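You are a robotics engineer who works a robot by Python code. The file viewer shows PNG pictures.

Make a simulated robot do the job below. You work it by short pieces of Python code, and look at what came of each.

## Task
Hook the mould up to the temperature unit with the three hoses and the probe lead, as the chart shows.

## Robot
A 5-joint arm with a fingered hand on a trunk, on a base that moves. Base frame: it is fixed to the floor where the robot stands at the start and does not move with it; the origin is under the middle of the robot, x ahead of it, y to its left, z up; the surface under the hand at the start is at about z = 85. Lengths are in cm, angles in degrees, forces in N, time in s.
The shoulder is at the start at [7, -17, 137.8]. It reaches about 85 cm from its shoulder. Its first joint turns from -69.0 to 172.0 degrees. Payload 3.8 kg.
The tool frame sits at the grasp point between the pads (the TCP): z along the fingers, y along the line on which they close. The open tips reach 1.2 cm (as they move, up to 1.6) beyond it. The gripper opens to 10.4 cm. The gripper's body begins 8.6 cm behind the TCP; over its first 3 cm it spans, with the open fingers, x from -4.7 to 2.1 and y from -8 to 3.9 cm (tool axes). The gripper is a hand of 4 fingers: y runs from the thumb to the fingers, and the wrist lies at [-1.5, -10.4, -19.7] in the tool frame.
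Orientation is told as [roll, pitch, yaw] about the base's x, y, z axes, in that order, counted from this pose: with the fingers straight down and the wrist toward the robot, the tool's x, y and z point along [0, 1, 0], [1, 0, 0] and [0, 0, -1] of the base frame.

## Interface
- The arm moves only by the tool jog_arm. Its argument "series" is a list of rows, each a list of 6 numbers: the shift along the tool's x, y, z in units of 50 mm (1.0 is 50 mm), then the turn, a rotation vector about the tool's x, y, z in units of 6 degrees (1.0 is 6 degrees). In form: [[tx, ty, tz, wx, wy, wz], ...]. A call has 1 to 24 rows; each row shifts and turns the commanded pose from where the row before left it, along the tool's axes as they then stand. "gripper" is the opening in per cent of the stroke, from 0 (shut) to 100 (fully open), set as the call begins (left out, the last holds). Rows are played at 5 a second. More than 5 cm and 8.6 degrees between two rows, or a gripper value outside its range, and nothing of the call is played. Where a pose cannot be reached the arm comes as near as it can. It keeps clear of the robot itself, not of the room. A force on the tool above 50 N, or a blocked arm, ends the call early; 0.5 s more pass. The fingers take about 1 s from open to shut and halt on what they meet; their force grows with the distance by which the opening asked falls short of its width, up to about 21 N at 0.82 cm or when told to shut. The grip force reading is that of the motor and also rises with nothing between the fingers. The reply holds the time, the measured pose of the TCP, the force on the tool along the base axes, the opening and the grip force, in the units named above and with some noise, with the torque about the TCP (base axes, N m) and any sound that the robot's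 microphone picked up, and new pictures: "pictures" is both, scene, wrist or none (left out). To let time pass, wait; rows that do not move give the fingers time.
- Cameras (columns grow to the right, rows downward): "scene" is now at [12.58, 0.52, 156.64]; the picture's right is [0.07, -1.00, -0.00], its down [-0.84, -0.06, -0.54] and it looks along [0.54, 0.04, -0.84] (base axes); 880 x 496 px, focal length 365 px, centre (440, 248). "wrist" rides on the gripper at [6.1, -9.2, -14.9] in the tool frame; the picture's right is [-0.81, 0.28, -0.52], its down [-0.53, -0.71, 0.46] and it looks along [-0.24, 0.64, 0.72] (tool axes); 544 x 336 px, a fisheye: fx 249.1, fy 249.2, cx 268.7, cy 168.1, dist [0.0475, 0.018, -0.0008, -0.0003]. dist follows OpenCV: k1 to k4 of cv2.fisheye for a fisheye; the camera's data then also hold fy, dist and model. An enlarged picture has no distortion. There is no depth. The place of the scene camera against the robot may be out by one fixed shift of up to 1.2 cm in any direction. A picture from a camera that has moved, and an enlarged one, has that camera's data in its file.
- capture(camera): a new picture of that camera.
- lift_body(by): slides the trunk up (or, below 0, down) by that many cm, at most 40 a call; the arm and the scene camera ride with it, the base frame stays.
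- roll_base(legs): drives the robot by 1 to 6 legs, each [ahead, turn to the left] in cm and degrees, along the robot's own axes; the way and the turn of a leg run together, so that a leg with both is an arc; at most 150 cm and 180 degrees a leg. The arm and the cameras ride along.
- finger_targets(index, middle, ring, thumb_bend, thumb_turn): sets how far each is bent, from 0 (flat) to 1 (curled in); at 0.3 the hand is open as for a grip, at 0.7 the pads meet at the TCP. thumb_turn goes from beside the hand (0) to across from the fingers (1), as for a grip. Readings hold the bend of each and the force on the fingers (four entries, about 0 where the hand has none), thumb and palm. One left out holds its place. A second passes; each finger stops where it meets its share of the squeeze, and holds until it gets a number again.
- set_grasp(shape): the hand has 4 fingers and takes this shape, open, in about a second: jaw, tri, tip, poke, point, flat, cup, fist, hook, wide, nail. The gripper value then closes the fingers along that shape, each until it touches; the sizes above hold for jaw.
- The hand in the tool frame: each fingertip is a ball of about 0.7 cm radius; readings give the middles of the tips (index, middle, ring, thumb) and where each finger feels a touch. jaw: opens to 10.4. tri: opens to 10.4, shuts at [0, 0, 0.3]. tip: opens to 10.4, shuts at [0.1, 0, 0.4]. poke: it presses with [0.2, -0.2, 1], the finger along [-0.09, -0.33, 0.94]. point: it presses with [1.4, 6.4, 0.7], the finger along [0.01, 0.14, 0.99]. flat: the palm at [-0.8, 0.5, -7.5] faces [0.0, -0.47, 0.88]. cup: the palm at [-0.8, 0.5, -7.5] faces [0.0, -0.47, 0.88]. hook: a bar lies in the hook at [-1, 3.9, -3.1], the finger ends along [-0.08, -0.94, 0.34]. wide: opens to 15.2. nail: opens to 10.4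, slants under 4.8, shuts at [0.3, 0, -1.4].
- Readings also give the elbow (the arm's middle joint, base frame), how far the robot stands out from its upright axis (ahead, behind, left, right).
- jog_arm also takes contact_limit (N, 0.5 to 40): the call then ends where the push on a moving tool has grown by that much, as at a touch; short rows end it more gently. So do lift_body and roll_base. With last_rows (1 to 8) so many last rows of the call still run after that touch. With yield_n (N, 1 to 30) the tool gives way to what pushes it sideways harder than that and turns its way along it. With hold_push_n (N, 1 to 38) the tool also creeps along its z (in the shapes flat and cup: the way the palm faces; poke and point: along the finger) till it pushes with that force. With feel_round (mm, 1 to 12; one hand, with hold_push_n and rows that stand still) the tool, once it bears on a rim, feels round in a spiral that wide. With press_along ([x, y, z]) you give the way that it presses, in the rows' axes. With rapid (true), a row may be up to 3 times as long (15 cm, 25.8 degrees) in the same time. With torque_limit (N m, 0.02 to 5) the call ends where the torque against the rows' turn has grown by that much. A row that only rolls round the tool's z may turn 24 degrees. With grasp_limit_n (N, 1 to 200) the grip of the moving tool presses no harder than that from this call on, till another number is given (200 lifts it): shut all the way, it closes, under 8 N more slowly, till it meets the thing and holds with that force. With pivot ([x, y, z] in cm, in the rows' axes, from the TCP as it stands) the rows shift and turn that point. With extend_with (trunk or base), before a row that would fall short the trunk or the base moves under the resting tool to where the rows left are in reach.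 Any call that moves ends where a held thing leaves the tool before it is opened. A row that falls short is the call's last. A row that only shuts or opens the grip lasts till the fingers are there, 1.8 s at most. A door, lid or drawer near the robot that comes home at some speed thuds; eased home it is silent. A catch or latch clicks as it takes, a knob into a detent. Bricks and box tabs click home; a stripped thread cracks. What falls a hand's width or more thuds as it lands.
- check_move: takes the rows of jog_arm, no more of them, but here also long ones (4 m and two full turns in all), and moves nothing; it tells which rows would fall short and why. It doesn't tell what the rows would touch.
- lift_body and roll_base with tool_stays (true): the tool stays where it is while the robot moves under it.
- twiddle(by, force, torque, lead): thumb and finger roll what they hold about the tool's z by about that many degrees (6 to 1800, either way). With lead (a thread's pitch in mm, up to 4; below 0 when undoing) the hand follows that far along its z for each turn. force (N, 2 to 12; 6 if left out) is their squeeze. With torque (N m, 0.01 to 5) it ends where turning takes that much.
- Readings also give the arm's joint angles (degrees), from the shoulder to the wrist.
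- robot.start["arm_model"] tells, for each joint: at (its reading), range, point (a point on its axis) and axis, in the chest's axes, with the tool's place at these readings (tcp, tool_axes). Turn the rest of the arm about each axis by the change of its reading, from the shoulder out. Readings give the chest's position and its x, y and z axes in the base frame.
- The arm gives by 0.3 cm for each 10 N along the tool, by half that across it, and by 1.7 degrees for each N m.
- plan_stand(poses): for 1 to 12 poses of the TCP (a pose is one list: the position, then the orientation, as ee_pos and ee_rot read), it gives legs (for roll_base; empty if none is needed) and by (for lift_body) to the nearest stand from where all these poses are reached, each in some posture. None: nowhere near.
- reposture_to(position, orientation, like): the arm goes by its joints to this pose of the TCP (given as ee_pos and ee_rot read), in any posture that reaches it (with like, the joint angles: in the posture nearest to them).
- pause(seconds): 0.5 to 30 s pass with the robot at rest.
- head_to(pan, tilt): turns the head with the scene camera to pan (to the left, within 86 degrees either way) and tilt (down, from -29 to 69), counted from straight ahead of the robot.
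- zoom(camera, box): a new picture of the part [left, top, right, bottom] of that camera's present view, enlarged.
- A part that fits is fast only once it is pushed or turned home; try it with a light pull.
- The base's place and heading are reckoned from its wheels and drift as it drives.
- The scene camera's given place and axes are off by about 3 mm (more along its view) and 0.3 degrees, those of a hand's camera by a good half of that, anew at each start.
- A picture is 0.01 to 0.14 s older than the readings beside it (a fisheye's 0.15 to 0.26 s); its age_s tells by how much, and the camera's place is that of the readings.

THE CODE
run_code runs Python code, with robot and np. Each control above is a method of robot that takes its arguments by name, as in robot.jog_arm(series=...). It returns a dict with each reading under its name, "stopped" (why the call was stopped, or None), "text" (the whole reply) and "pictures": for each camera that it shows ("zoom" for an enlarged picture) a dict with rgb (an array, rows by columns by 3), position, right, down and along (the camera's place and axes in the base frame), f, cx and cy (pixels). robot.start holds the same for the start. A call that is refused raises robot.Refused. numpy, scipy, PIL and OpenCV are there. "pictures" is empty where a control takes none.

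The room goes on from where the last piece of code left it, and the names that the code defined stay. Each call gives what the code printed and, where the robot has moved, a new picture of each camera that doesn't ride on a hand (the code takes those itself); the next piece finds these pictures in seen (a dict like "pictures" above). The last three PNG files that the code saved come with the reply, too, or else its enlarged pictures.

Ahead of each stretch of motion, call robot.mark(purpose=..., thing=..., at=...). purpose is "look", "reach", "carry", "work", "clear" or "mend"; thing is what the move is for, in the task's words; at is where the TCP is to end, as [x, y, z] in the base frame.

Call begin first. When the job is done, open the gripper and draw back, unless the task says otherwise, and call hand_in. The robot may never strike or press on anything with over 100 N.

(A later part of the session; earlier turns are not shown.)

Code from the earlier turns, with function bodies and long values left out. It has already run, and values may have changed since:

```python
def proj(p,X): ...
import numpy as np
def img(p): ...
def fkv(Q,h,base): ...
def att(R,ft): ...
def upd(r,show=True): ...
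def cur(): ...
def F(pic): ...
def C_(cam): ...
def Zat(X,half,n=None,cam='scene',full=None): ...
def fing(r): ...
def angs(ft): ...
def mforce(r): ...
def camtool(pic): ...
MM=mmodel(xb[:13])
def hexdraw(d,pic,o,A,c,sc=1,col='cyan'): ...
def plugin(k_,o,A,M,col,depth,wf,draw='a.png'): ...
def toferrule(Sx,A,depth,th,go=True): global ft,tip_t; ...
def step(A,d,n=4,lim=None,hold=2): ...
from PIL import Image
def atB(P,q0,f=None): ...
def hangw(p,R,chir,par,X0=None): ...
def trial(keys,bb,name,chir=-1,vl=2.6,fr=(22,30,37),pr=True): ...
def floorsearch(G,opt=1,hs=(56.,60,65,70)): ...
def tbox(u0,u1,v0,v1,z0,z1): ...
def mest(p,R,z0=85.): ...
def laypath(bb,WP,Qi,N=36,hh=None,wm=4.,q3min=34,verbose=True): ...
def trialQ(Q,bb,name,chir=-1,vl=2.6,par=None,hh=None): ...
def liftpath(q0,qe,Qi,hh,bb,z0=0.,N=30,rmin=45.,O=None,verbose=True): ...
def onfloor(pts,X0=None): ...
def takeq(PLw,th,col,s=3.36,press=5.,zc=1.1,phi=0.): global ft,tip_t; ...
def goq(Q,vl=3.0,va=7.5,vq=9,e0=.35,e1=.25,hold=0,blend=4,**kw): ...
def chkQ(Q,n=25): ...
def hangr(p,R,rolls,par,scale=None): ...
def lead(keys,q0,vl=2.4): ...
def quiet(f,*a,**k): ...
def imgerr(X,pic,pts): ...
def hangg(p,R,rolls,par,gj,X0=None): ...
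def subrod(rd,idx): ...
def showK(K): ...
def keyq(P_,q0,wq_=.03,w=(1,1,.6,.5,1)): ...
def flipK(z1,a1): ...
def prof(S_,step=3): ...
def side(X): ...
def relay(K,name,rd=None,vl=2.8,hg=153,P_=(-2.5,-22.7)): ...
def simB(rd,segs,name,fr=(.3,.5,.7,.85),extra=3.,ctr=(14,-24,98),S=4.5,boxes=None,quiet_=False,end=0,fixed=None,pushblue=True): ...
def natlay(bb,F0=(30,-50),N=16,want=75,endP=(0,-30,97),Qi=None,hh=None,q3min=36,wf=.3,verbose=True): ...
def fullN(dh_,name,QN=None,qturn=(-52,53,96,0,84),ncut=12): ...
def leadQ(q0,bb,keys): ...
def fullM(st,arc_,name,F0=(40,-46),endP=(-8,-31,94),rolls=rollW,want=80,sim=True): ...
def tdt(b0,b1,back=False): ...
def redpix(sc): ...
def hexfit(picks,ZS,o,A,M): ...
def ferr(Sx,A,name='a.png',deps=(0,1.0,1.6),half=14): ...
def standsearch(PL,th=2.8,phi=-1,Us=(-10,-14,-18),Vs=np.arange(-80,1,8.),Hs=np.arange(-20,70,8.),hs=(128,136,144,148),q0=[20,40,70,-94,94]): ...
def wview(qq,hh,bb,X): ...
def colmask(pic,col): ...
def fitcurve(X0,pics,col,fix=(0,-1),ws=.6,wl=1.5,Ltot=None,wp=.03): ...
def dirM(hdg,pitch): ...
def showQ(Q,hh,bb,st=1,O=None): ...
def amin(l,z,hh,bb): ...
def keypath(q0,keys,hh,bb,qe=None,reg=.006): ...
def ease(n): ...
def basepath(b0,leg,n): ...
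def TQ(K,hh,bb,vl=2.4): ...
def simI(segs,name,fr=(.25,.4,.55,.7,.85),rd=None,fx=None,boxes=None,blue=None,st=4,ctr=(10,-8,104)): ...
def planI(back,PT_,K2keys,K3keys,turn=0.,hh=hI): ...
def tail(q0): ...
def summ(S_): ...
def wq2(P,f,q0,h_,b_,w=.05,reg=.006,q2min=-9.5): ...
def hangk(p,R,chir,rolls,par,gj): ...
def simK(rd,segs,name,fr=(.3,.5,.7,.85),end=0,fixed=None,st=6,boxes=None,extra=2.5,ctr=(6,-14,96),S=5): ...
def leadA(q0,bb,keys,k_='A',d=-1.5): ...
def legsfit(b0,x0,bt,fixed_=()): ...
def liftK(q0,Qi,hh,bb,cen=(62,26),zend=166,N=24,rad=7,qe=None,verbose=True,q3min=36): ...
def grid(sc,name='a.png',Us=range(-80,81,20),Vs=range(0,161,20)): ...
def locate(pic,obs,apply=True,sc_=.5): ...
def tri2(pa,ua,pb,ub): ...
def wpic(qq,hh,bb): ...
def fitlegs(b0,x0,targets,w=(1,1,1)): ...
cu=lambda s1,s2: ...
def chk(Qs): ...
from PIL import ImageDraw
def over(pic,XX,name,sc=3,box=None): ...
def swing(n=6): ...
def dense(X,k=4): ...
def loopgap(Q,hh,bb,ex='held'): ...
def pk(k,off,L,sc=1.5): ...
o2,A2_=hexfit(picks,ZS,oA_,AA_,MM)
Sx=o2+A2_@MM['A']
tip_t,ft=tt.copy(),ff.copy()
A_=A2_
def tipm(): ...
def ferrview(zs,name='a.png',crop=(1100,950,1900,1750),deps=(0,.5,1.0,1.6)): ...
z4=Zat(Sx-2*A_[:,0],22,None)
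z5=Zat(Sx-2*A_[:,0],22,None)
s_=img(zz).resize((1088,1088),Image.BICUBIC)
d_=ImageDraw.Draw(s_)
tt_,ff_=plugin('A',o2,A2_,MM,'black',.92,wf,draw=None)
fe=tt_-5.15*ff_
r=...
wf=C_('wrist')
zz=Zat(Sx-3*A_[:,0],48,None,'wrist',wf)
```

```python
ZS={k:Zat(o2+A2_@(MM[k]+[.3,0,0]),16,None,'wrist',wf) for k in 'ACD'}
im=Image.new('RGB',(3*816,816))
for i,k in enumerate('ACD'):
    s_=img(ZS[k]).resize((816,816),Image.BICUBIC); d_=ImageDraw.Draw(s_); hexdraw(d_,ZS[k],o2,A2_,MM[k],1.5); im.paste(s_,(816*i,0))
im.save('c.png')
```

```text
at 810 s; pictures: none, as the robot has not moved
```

View /workdir/runs/start0/c.png

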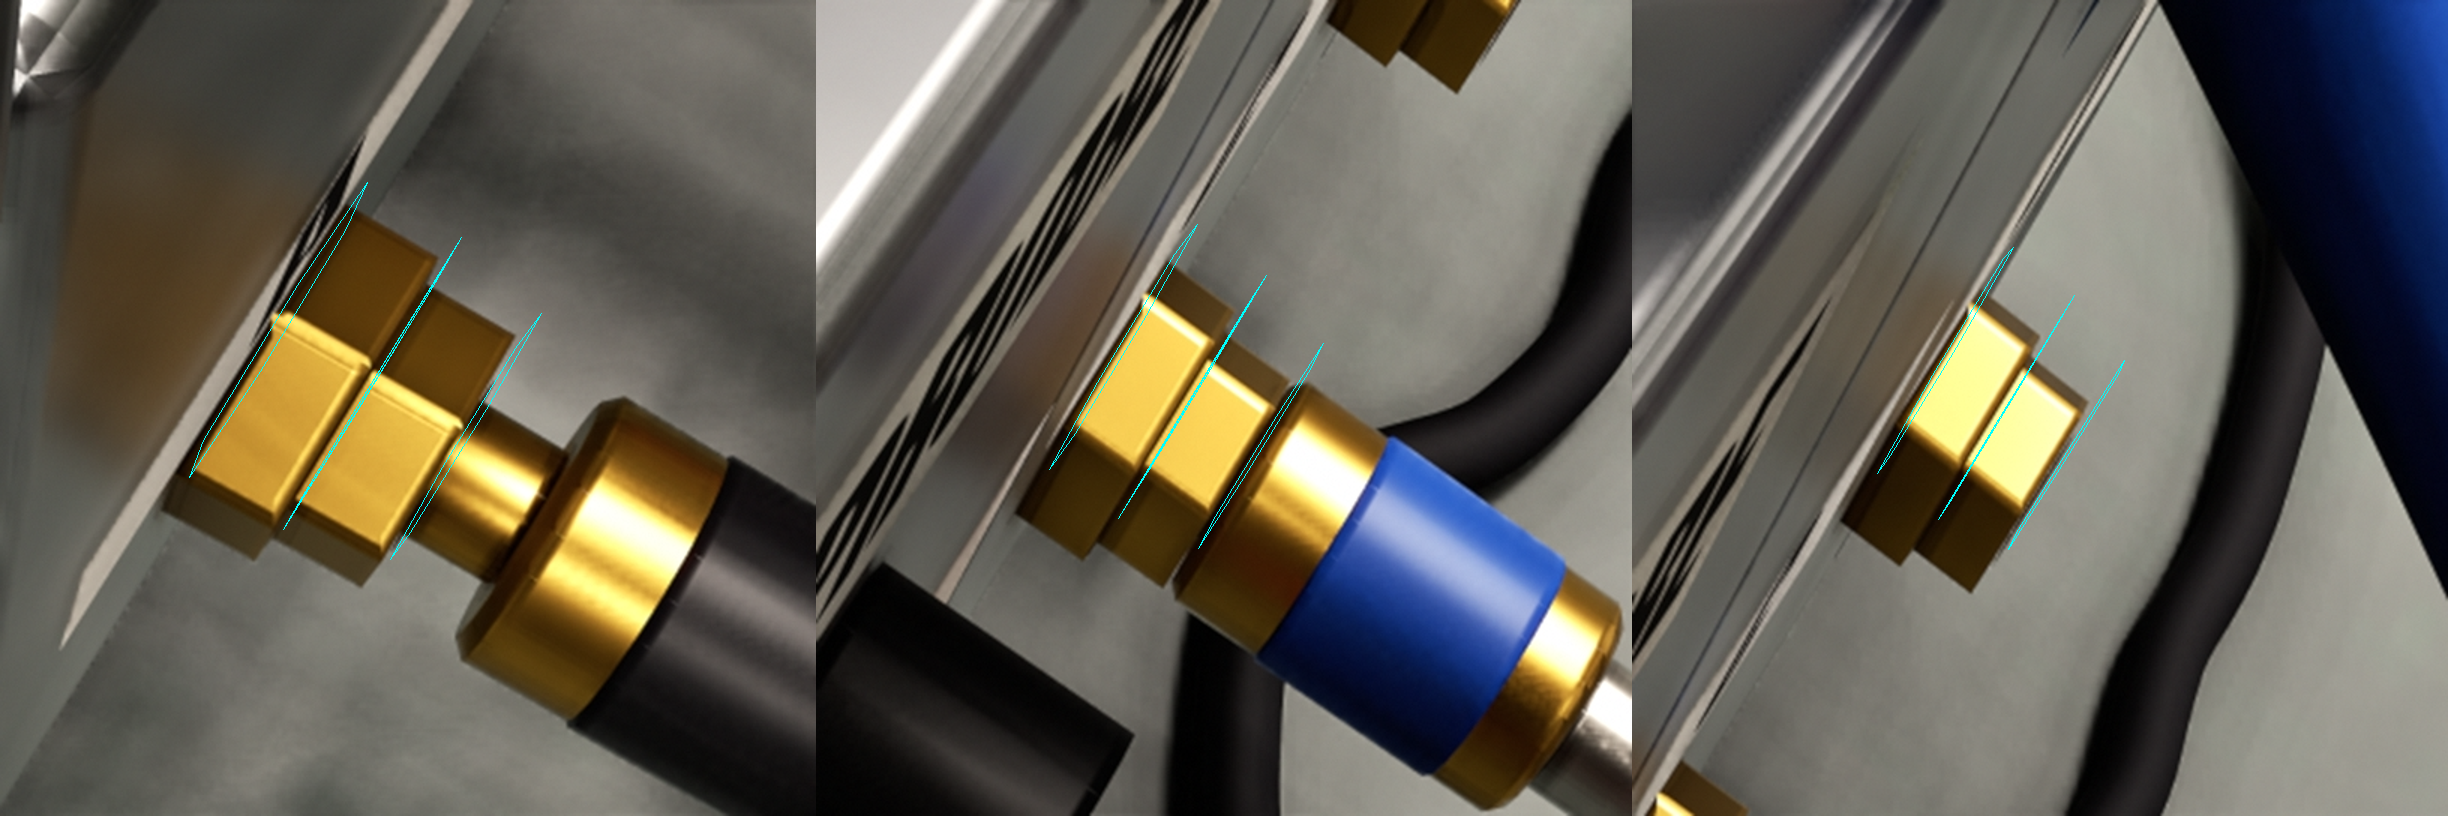

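```python
picks=pk('A',0,[(0,0,-60,516,336),(0,0,0,462,426),(0,0,60,382,552),(0,0,120,362,587),(.6,1,-60,438,257),(.6,1,0,371,366),(.6,1,60,274,520),(.6,1,120,255,559)])+pk('C',816,[(.6,1,-60,1234,309),(.6,1,0,1213,340),(.6,1,60,1138,467),(.6,1,120,1085,560),(0,0,0,1274,408),(0,0,60,1210,514),(0,0,120,1166,587)])+pk('D',1632,[(.6,1,-60,2040,335),(.6,1,0,2028,347),(.6,1,60,1960,461),(.6,1,120,1901,566),(0,0,-60,2088,402),(0,0,0,2081,411),(0,0,60,2023,509),(0,0,120,1971,593)])
o3,A3_=hexfit(picks,ZS,o2,A2_,MM); p1,R1=camtool(ZS['A']); print('mouth in tool',R1.T@(o3+A3_@MM['A']-p1),angs(R1.T@A3_[:,0]))
print('plug at mouth',tt_-.95*ff_)
for i in range(3):
    w_=C_('wrist'); p1,R1=camtool(w_); print(A_.T@(p1-Sx),att(R1,ft))
```

```text
hexfit [ 0.07  0.08 -0.42  0.06  1.04  0.87] res 0.05 sd [0.   0.01 0.01]
mouth in tool [4.88 0.52 0.52] [ 3.  -0.1]
plug at mouth [4.85 0.53 0.59]
[-4.84  0.5  -0.01] [22.5  0.1 17.5]
[-4.84  0.5  -0.01] [22.5  0.1 17.5]
[-4.84  0.5  -0.01] [22.5  0.1 17.5]
at 810 s; pictures: none, as the robot has not moved
```

```python
r=step(A_,[.08,-.06,-.25],n=1,hold=2)
wf=C_('wrist'); tt_,ff_=plugin('A',o3,A3_,MM,'black',.92,wf,draw=None); fe=tt_-5.15*ff_; print('ferrule in tool',fe)
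if abs(fe[2]-.32)<.2 and abs(fe[0]-.55)<.16:
    r=upd(robot.finger_targets(index=.84,middle=.57,thumb_bend=.775,thumb_turn=.945)); fing(r); print(A_.T@mforce(r))
wf=C_('wrist'); zz=Zat(Sx-3*A_[:,0],48,None,'wrist',wf); img(zz).resize((1088,1088),Image.BICUBIC).save('w.png')
```

```text
t 810.8 stop None pos [18.86, -2.04, 89.32] rot [3.3, 17.2, -60.6] F [0.2, -0.3, 0.6] gap 2.64 gf 0.0 q [  10.    10.8   77.6 -104.6  155.9] base [ -4.71 -46.54  97.43] h 147.55
    ['mean force: [-0.11, 0.12, -0.41]', "joints allow a turn about the tool's z of: [0.0, 0.0]"]
cmd [ 0.08 -0.06 -0.25] moved [ 0.01 -0.13 -0.35] F [-0.06  0.15 -0.41] ff 0.0 0.0 [0.94, 2.04, 0.38] [0.0, -2.15, 0.28]
  edges {'sil': 24, 'band': 47, 'tip': 0} med res 0.004 cm sd depth 0.054
  tip in tool [5.72 0.28 0.26] [ 0.4 -0.3] tip-socket [ 0.77 -0.05  0.16] dir [ 1.   -0.01  0.05]
ferrule in tool [0.57 0.31 0.22]
t 812.1 stop None pos [18.51, -1.75, 89.4] rot [3.0, 17.6, -60.2] F [-3.7, 3.3, -0.3] gap 0.0 gf 9.8 q [  10.2   10.7   77.5 -104.4  155.8] base [ -4.68 -46.32  97.46] h 147.48
    ['mean force: [-1.98, 1.42, 0.05]', 'touch: [[0.71, 1.18, -0.21], -, -, [0.82, 0.23, -0.27]]']
   tips [[0.7, 1.41, 0.18], [-1.12, 2.57, 0.38], [-2.48, -0.7, -5.62], [0.63, -0.07, -0.07]] ff [8.8, 0.0, 0.0, 0.0, 12.6, 0.1] bend [0.67, 0.56, 0.95, 0.74, 1.0]
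[-1.28  2.07  0.05]
at 812 s; pictures: scene, w.png
```

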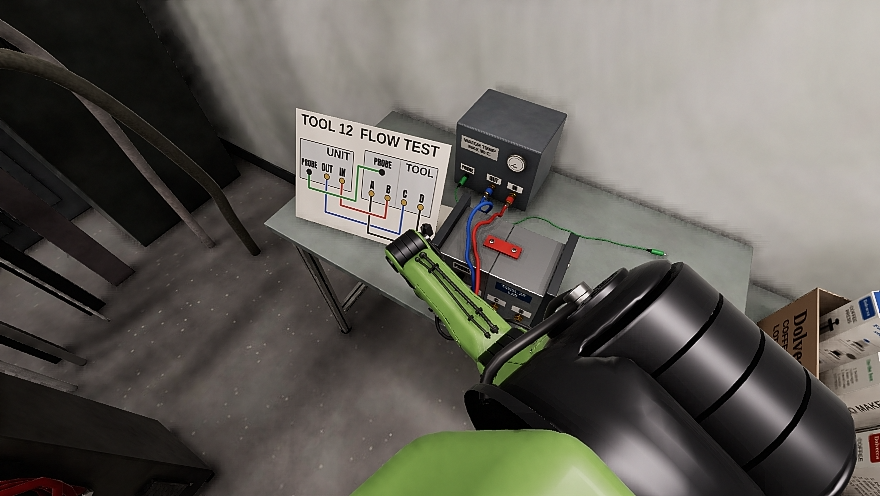

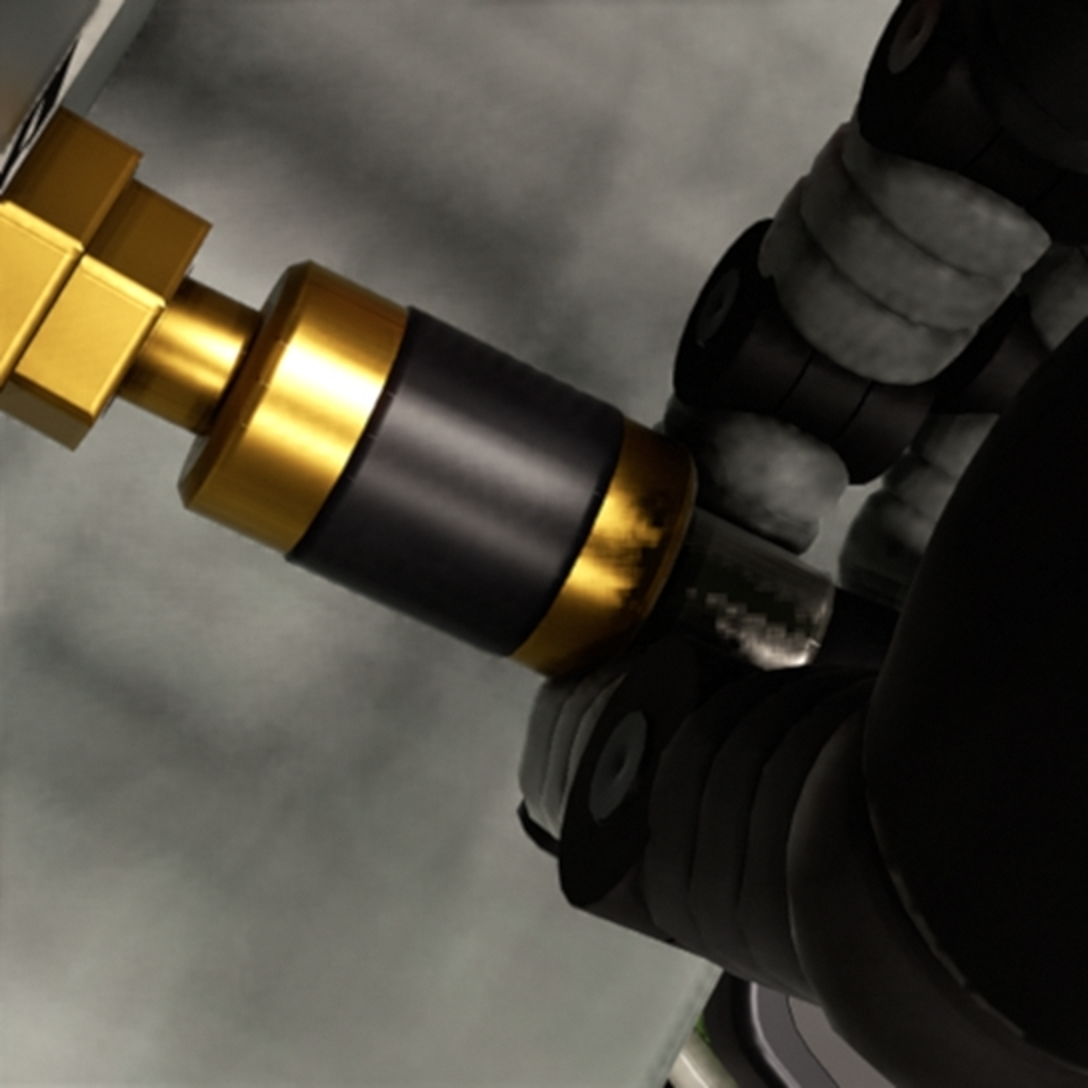

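```python
tt_,ff_=plugin('A',o2,A2_,MM,'black',.92,wf,draw='a.png'); fe=tt_-5.15*ff_; print('ferrule in tool',fe)
r=upd(robot.pause(seconds=1.),show=False); print('F',A_.T@mforce(r),'T',A_.T@np.array(r['torque'])); Image.open('a.png').save('a.png')
```

```text
edges {'sil': 24, 'band': 47, 'tip': 0} med res 0.004 cm sd depth 0.054
  tip in tool [5.77 0.55 0.15] [ 3.  -4.4] tip-socket [ 0.9   0.16 -0.32] dir [1.   0.07 0.02]
ferrule in tool [ 0.64  0.94 -0.12]
F [-2.15  5.64  0.01] T [0.02 0.06 0.07]
at 813 s; pictures: scene, a.png
```

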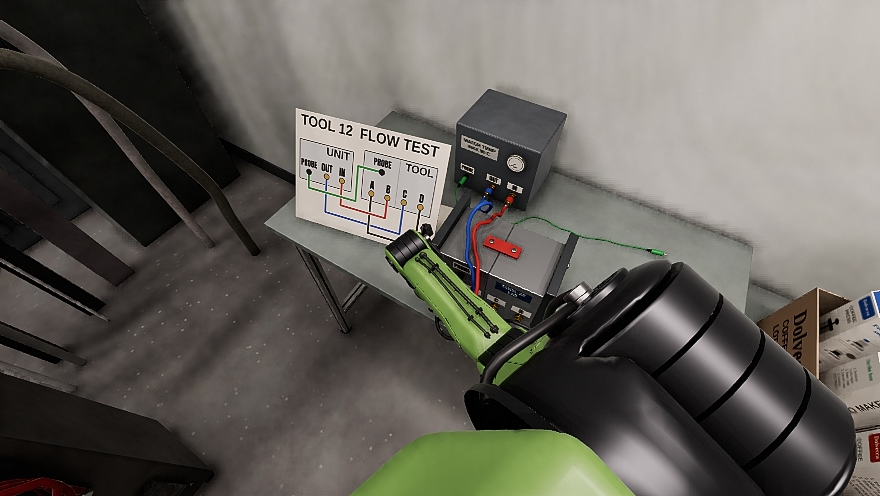

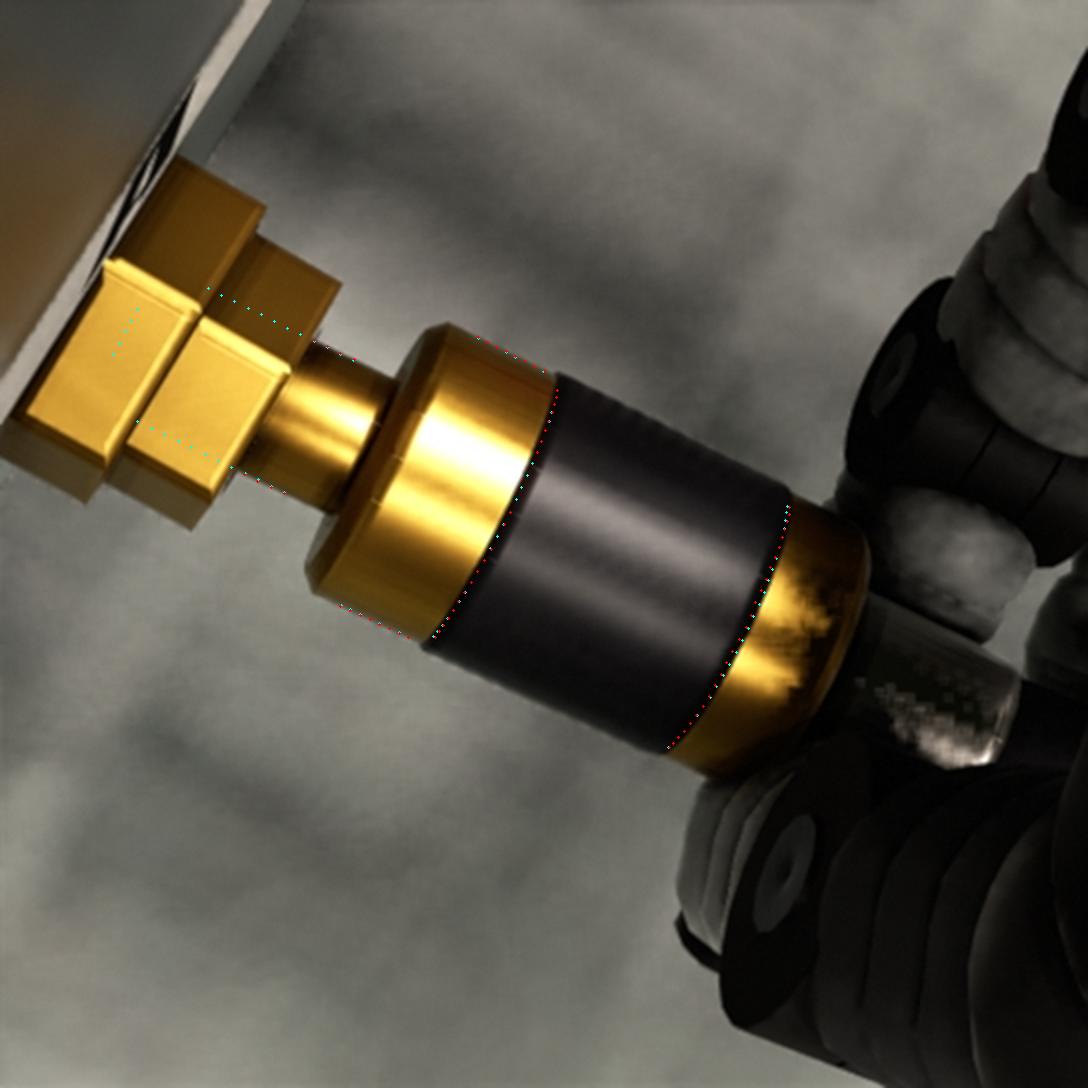

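```python
r=step(A_,[.25,.45,.05],n=2,hold=2,lim=12)
wf=C_('wrist'); tt_,ff_=plugin('A',o2,A2_,MM,'black',.95,wf,draw='a.png'); print('ferrule in tool',tt_-5.15*ff_); fing(r); Image.open('a.png').save('a.png')
```

```text
t 814.0 stop None pos [18.56, -1.5, 89.12] rot [2.9, 17.5, -60.5] F [-6.0, 1.7, 0.2] gap 0.0 gf 11.0 q [  10.8   10.6   76.4 -104.2  155.7] base [ -4.8  -46.38  97.43] h 147.48
    ['mean force: [-5.18, 0.4, -0.06]', 'touch: [[0.75, 1.27, -0.4], -, -, [0.69, 0.51, -0.38]]', "joints allow a turn about the tool's z of: [0.0, 0.0]"]
cmd [0.25 0.45 0.05] moved [-0.1   0.2  -0.12] F [-4.63  2.36 -0.05] ff 10.4 11.5 [0.7, 1.41, 0.18] [0.59, 0.12, 0.01]
  edges {'sil': 24, 'band': 47, 'tip': 0} med res 0.004 cm sd depth 0.053
  tip in tool [ 5.67  0.76 -0.04] [ 5.1 -4.3] tip-socket [ 0.9  -0.1  -0.25] dir [ 1.    0.08 -0.01]
ferrule in tool [ 0.56  1.14 -0.49]
   tips [[0.7, 1.41, 0.18], [-1.12, 2.57, 0.38], [-2.48, -0.7, -5.62], [0.59, 0.12, 0.01]] ff [10.4, 0.0, 0.0, 0.0, 11.5, 0.0] bend [0.67, 0.56, 0.95, 0.75, 1.0]
at 814 s; pictures: scene, a.png
```

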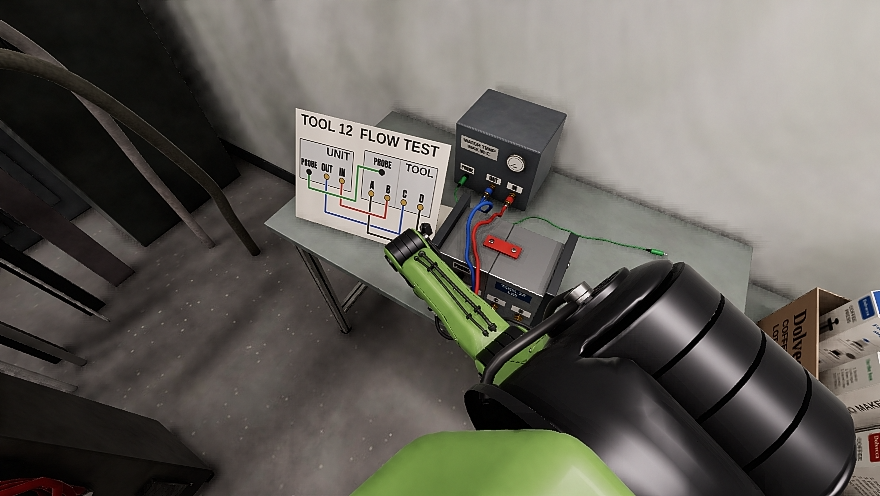

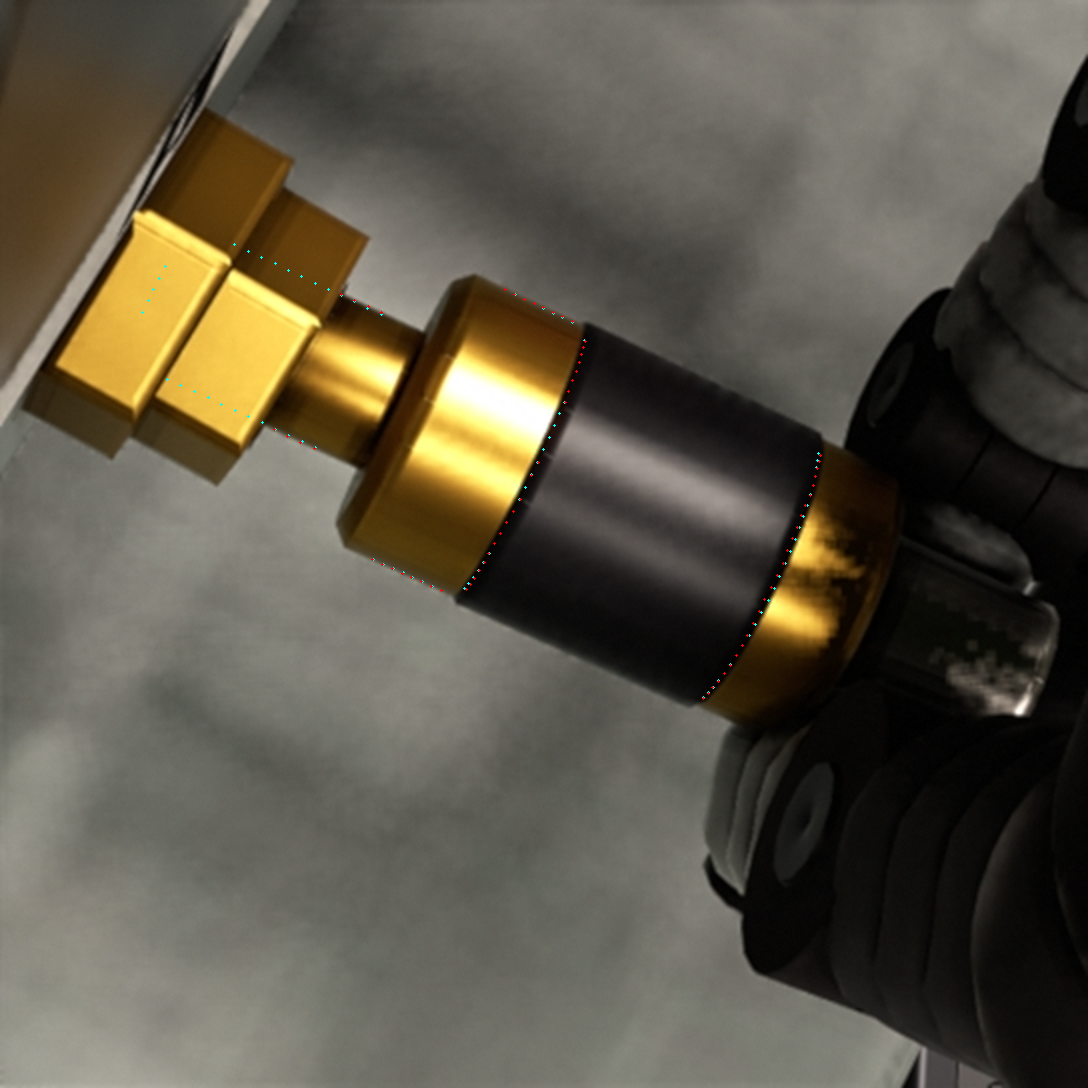

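```python
robot.mark(purpose='mend',thing='black hose',at=[float(x) for x in fkv(*cur())[0]+A_@[-.2,-.2,.3]])
r=upd(robot.finger_targets(index=.60,thumb_bend=.65)); fing(r)
r=step(A_,[-.23,-.2,.3],n=1,hold=2)
wf=C_('wrist'); tt_,ff_=plugin('A',o2,A2_,MM,'black',.92,wf,draw='a.png'); print('ferrule in tool',tt_-5.15*ff_); Image.open('a.png').save('a.png')
```

```text
t 815.3 stop None pos [18.84, -1.66, 89.41] rot [3.0, 17.4, -60.5] F [-0.8, -0.6, 0.0] gap 2.0 gf 0.4 q [  10.8   10.8   76.6 -104.5  155.7] base [ -4.55 -46.53  97.42] h 147.5
    ['mean force: [-1.34, -0.07, 0.1]', 'touch: [[0.98, 1.47, 0.09], -, -, -]']
   tips [[0.54, 1.9, 0.26], [-1.12, 2.57, 0.38], [-2.48, -0.7, -5.62], [0.83, -1.56, 0.39]] ff [0.5, 0.0, 0.0, 0.0, 0.0, 0.0] bend [0.62, 0.56, 0.95, 0.65, 0.97]
t 816.0 stop None pos [18.73, -1.9, 89.69] rot [3.0, 17.4, -60.5] F [0.6, 0.1, -0.8] gap 2.11 gf 0.0 q [  10.2   10.8   78.1 -105.3  155.9] base [ -4.56 -46.52  97.43] h 147.5
    ['mean force: [0.36, 0.24, 0.24]', "joints allow a turn about the tool's z of: [0.0, 0.0]"]
cmd [-0.23 -0.2   0.3 ] moved [-0.19 -0.15  0.34] F [0.42 0.08 0.24] ff 0.0 0.0 [0.56, 2.08, 0.39] [0.79, -1.57, 0.41]
  edges {'sil': 24, 'band': 47, 'tip': 0} med res 0.004 cm sd depth 0.054
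  tip in tool [5.66 0.53 0.46] [ 1.1 -2. ] tip-socket [ 1.    0.03 -0.31] dir [1.   0.02 0.04]
ferrule in tool [0.52 0.71 0.36]
at 816 s; pictures: scene, a.png
```

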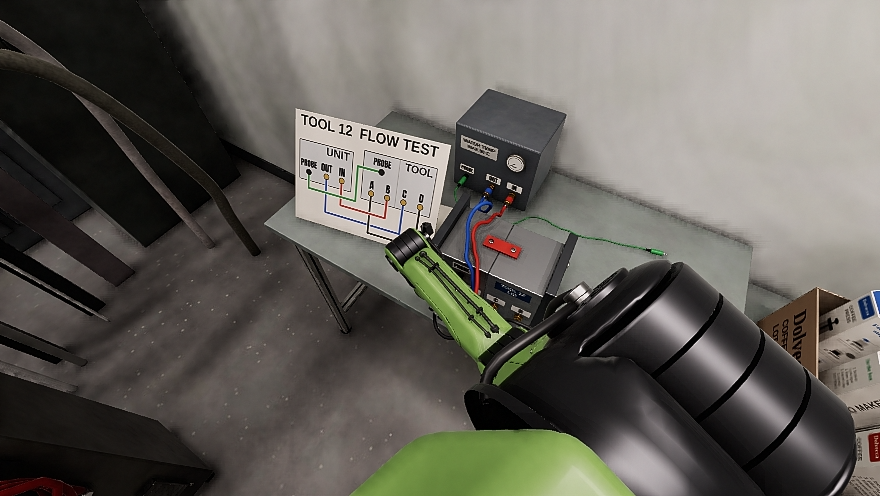

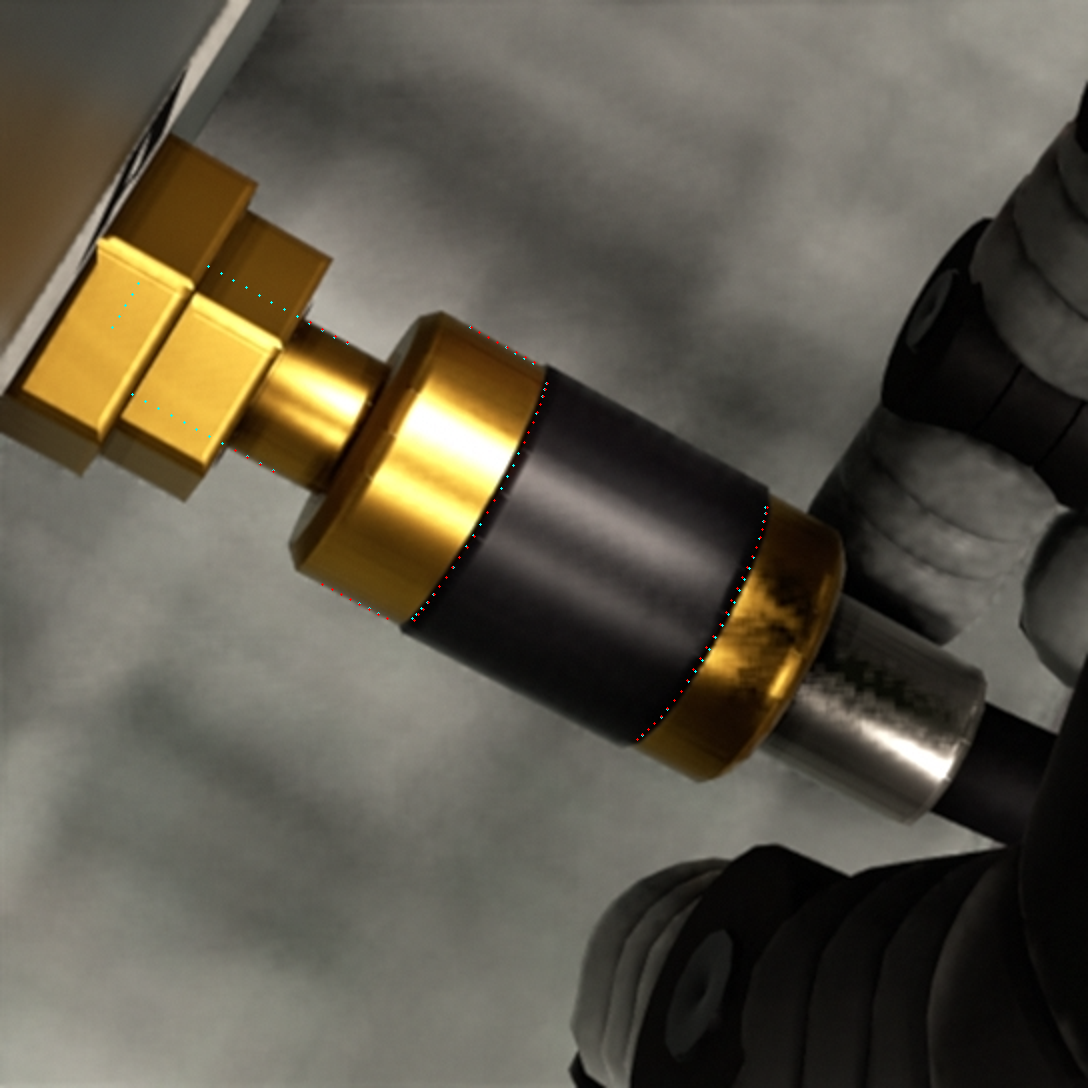

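```python
robot.mark(purpose='work',thing='black hose',at=[float(x) for x in fkv(*cur())[0]+A_@[.8,0,.1]])
r=upd(robot.finger_targets(index=.82,middle=.57,thumb_bend=.77,thumb_turn=.945)); fing(r); print(A_.T@mforce(r))
wf=C_('wrist'); tt_,ff_=plugin('A',o2,A2_,MM,'black',.92,wf,draw='a.png'); print('ferrule in tool',tt_-5.15*ff_); Image.open('a.png').save('a.png')
```

```text
t 817.0 stop None pos [18.46, -1.8, 89.73] rot [3.0, 17.4, -60.4] F [-4.0, 0.5, 0.1] gap 0.5 gf 10.9 q [  10.2   10.7   78.2 -105.3  155.8] base [ -4.81 -46.35  97.45] h 147.49
    ['mean force: [-2.16, 0.23, -0.06]', 'touch: [[0.87, 1.42, 0.22], -, -, [0.99, 0.16, 0.14]]']
   tips [[0.95, 1.76, 0.54], [-1.12, 2.57, 0.38], [-2.48, -0.7, -5.62], [0.79, -0.16, 0.17]] ff [9.8, 0.1, 0.0, 0.0, 13.2, 0.0] bend [0.61, 0.56, 0.95, 0.74, 0.99]
[-1.91  1.04 -0.06]
  edges {'sil': 24, 'band': 46, 'tip': 0} med res 0.003 cm sd depth 0.052
  tip in tool [5.76 0.64 0.45] [ 1.1 -4.6] tip-socket [ 0.77  0.12 -0.21] dir [1.   0.07 0.06]
ferrule in tool [0.63 1.05 0.35]
at 817 s; pictures: scene, a.png
```

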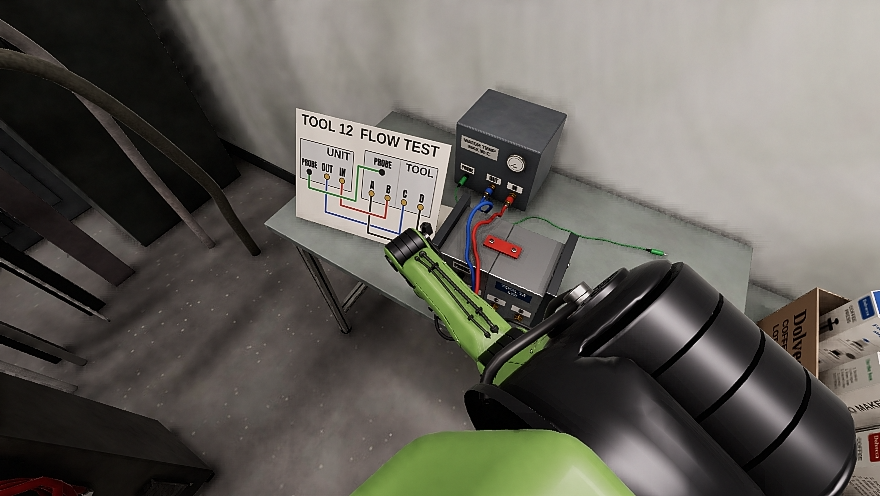

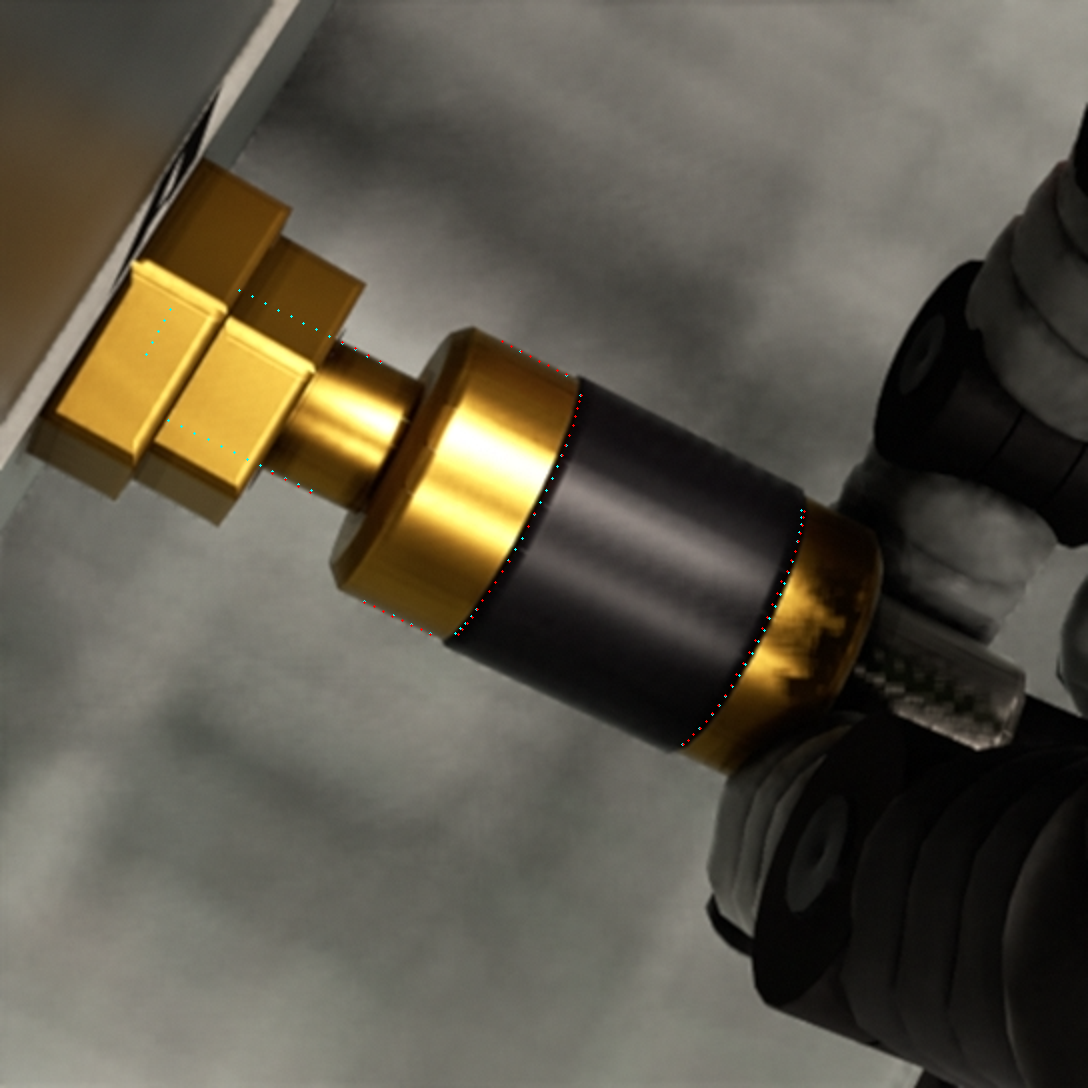

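```python
r=step(A_,[1.0,.3,.2],lim=20); fing(r)
wf=C_('wrist'); zz=Zat(Sx-2.5*A_[:,0],48,None,'wrist',wf); img(zz).resize((1088,1088),Image.BICUBIC).save('w.png')
try:
    tt_,ff_=plugin('A',o2,A2_,MM,'black',1.05,wf,draw=None); print('ferrule in tool',tt_-5.15*ff_)
except Exception as ex: print(ex)
```

```text
t 818.6 stop None pos [18.57, -1.38, 89.85] rot [2.7, 16.3, -60.7] F [-14.5, -7.4, -1.0] gap 0.5 gf 14.1 q [  12.    10.9   75.6 -105.8  155.4] base [ -4.96 -46.61  97.45] h 147.45
    ['mean force: [-12.82, -7.27, -0.71]', 'touch: [[0.93, 1.59, 0.25], -, -, [1.03, 0.25, 0.12]]', "joints allow a turn about the tool's z of: [0.0, 0.0]"]
cmd [1.  0.3 0.2] moved [ 0.23  0.1  -0.03] F [-14.63  -1.79  -0.68] ff 12.5 16.1 [0.77, 1.83, 0.57] [0.71, -0.05, 0.13]
   tips [[0.77, 1.83, 0.57], [-1.12, 2.57, 0.38], [-2.48, -0.7, -5.62], [0.71, -0.05, 0.13]] ff [12.5, 0.0, 0.0, 0.1, 16.1, 0.0] bend [0.6, 0.56, 0.95, 0.75, 0.99]
  edges {'sil': 20, 'band': 47, 'tip': 0} med res 0.004 cm sd depth 0.057
  tip in tool [5.61 0.94 0.49] [ 1.5 -3.3] tip-socket [ 1.06 -0.05 -0.22] dir [1.   0.05 0.03]
ferrule in tool [0.47 1.24 0.35]
at 819 s; pictures: scene, w.png
```

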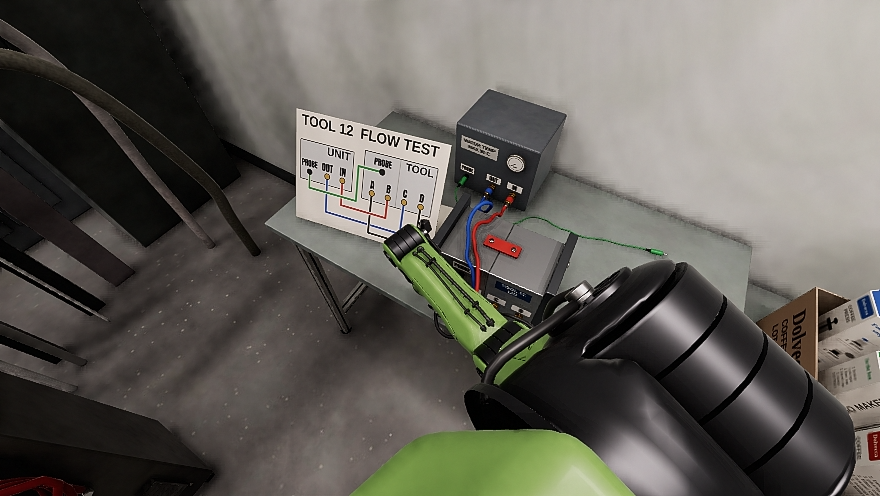

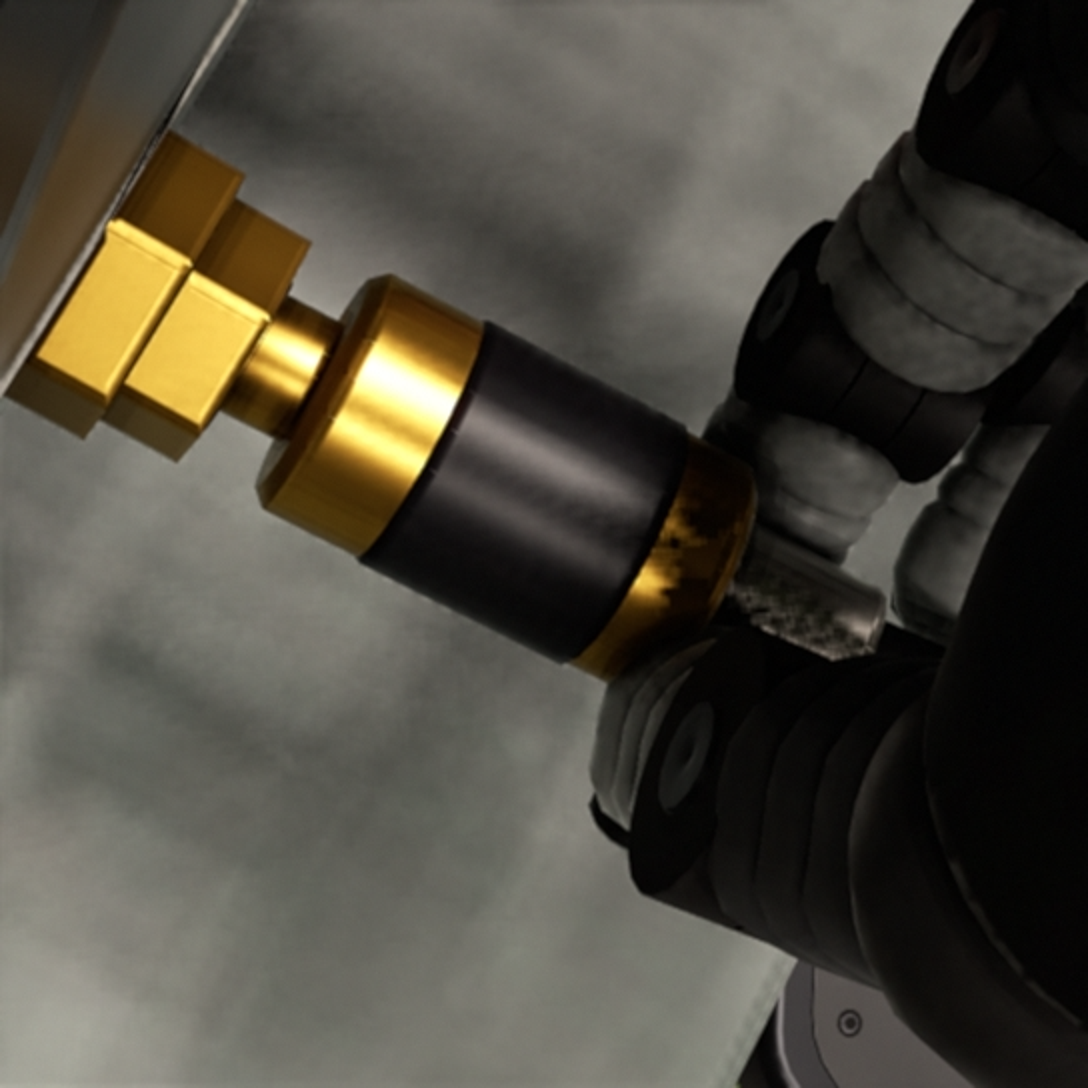

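```python
r=step(A_,[1.3,.03,.08],lim=24); fing(r); print([l for l in r['text'].split('\n') if 'sound' in l or 'heard' in l or 'click' in l])
wf=C_('wrist'); zz=Zat(Sx-2.5*A_[:,0],48,None,'wrist',wf); img(zz).resize((1088,1088),Image.BICUBIC).save('w.png')
```

```text
t 820.1 stop None pos [19.13, -1.0, 89.85] rot [2.4, 15.1, -60.8] F [-25.3, -11.9, -3.0] gap 0.53 gf 18.0 q [  13.8   11.4   72.7 -106.   154.7] base [ -5.3  -46.7   97.46] h 147.54
    ['mean force: [-24.96, -12.3, -2.78]', 'touch: [[0.95, 1.67, 0.44], -, -, [1.01, 0.22, 0.15]]', "joints allow a turn about the tool's z of: [0.0, 0.0]", 'heard: snap']
cmd [1.3  0.03 0.08] moved [0.42 0.18 0.07] F [-27.77  -1.77  -2.73] ff 17.0 18.9 [0.72, 1.85, 0.46] [0.71, -0.05, 0.13]
   tips [[0.72, 1.85, 0.46], [-1.12, 2.57, 0.38], [-2.48, -0.7, -5.62], [0.71, -0.05, 0.13]] ff [17.0, 0.0, 0.1, 0.0, 18.9, 0.0] bend [0.6, 0.56, 0.95, 0.74, 0.99]
['heard: snap']
at 820 s; pictures: scene, w.png
```

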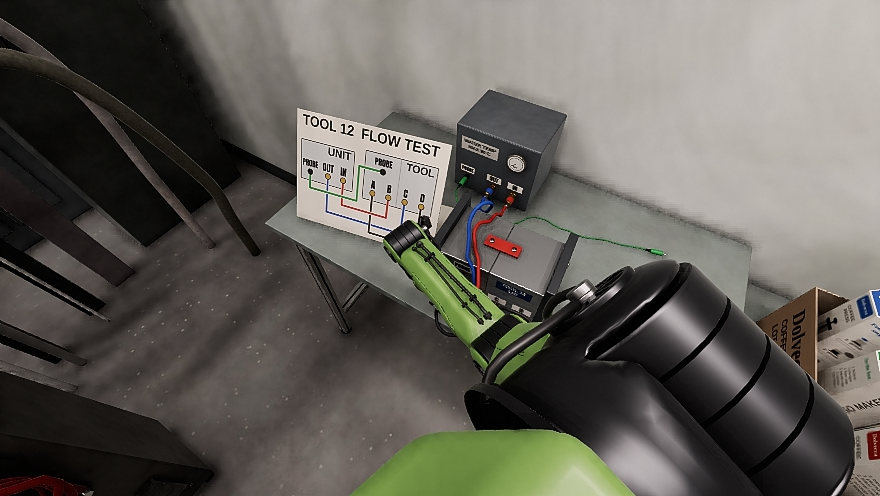

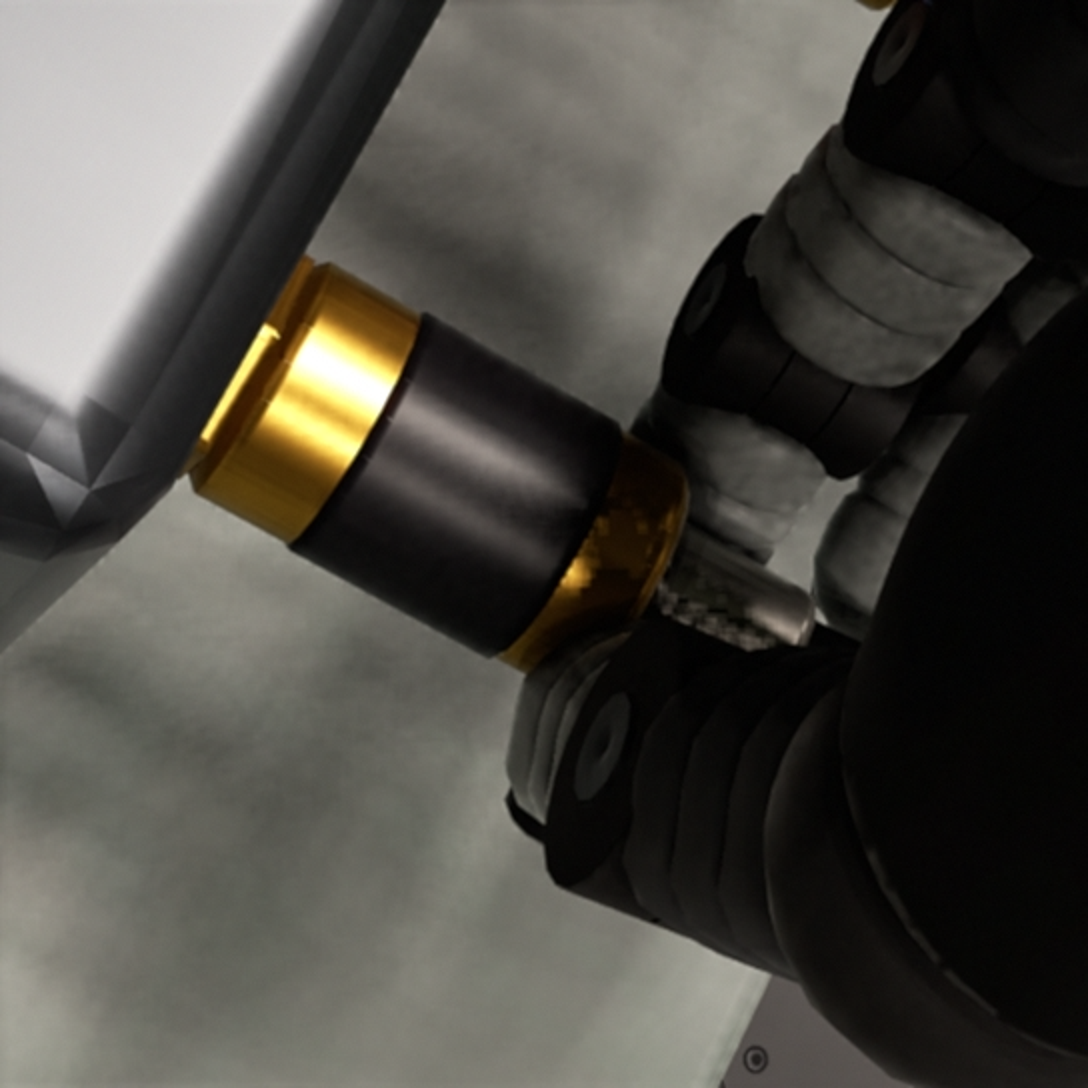

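```python
r=step(A_,[-2.15,-.1,-.05],n=4); fing(r)
wf=C_('wrist'); zz=Zat(Sx-2.5*A_[:,0],48,None,'wrist',wf); img(zz).resize((1088,1088),Image.BICUBIC).save('w.png')
```

```text
t 821.4 stop None pos [18.69, -1.34, 90.03] rot [3.0, 17.4, -60.3] F [-1.5, 2.8, -0.8] gap 0.4 gf 9.3 q [  11.    10.9   77.6 -105.4  155.3] base [ -4.75 -46.29  97.39] h 147.45
    ['mean force: [-2.22, 2.33, -1.99]', 'touch: [[0.88, 1.5, 0.31], -, -, [1.4, 0.33, 0.17]]', "joints allow a turn about the tool's z of: [0.0, 0.0]"]
cmd [-2.15 -0.1  -0.05] moved [-0.14  0.07  0.18] F [-1.16  3.   -1.99] ff 7.6 11.2 [0.94, 1.8, 0.48] [1.05, -0.03, 0.07]
   tips [[0.94, 1.8, 0.48], [-1.12, 2.57, 0.38], [-2.48, -0.7, -5.62], [1.05, -0.03, 0.07]] ff [7.6, 0.1, 0.1, 0.1, 11.2, 0.0] bend [0.61, 0.56, 0.95, 0.74, 0.97]
at 821 s; pictures: scene, w.png
```

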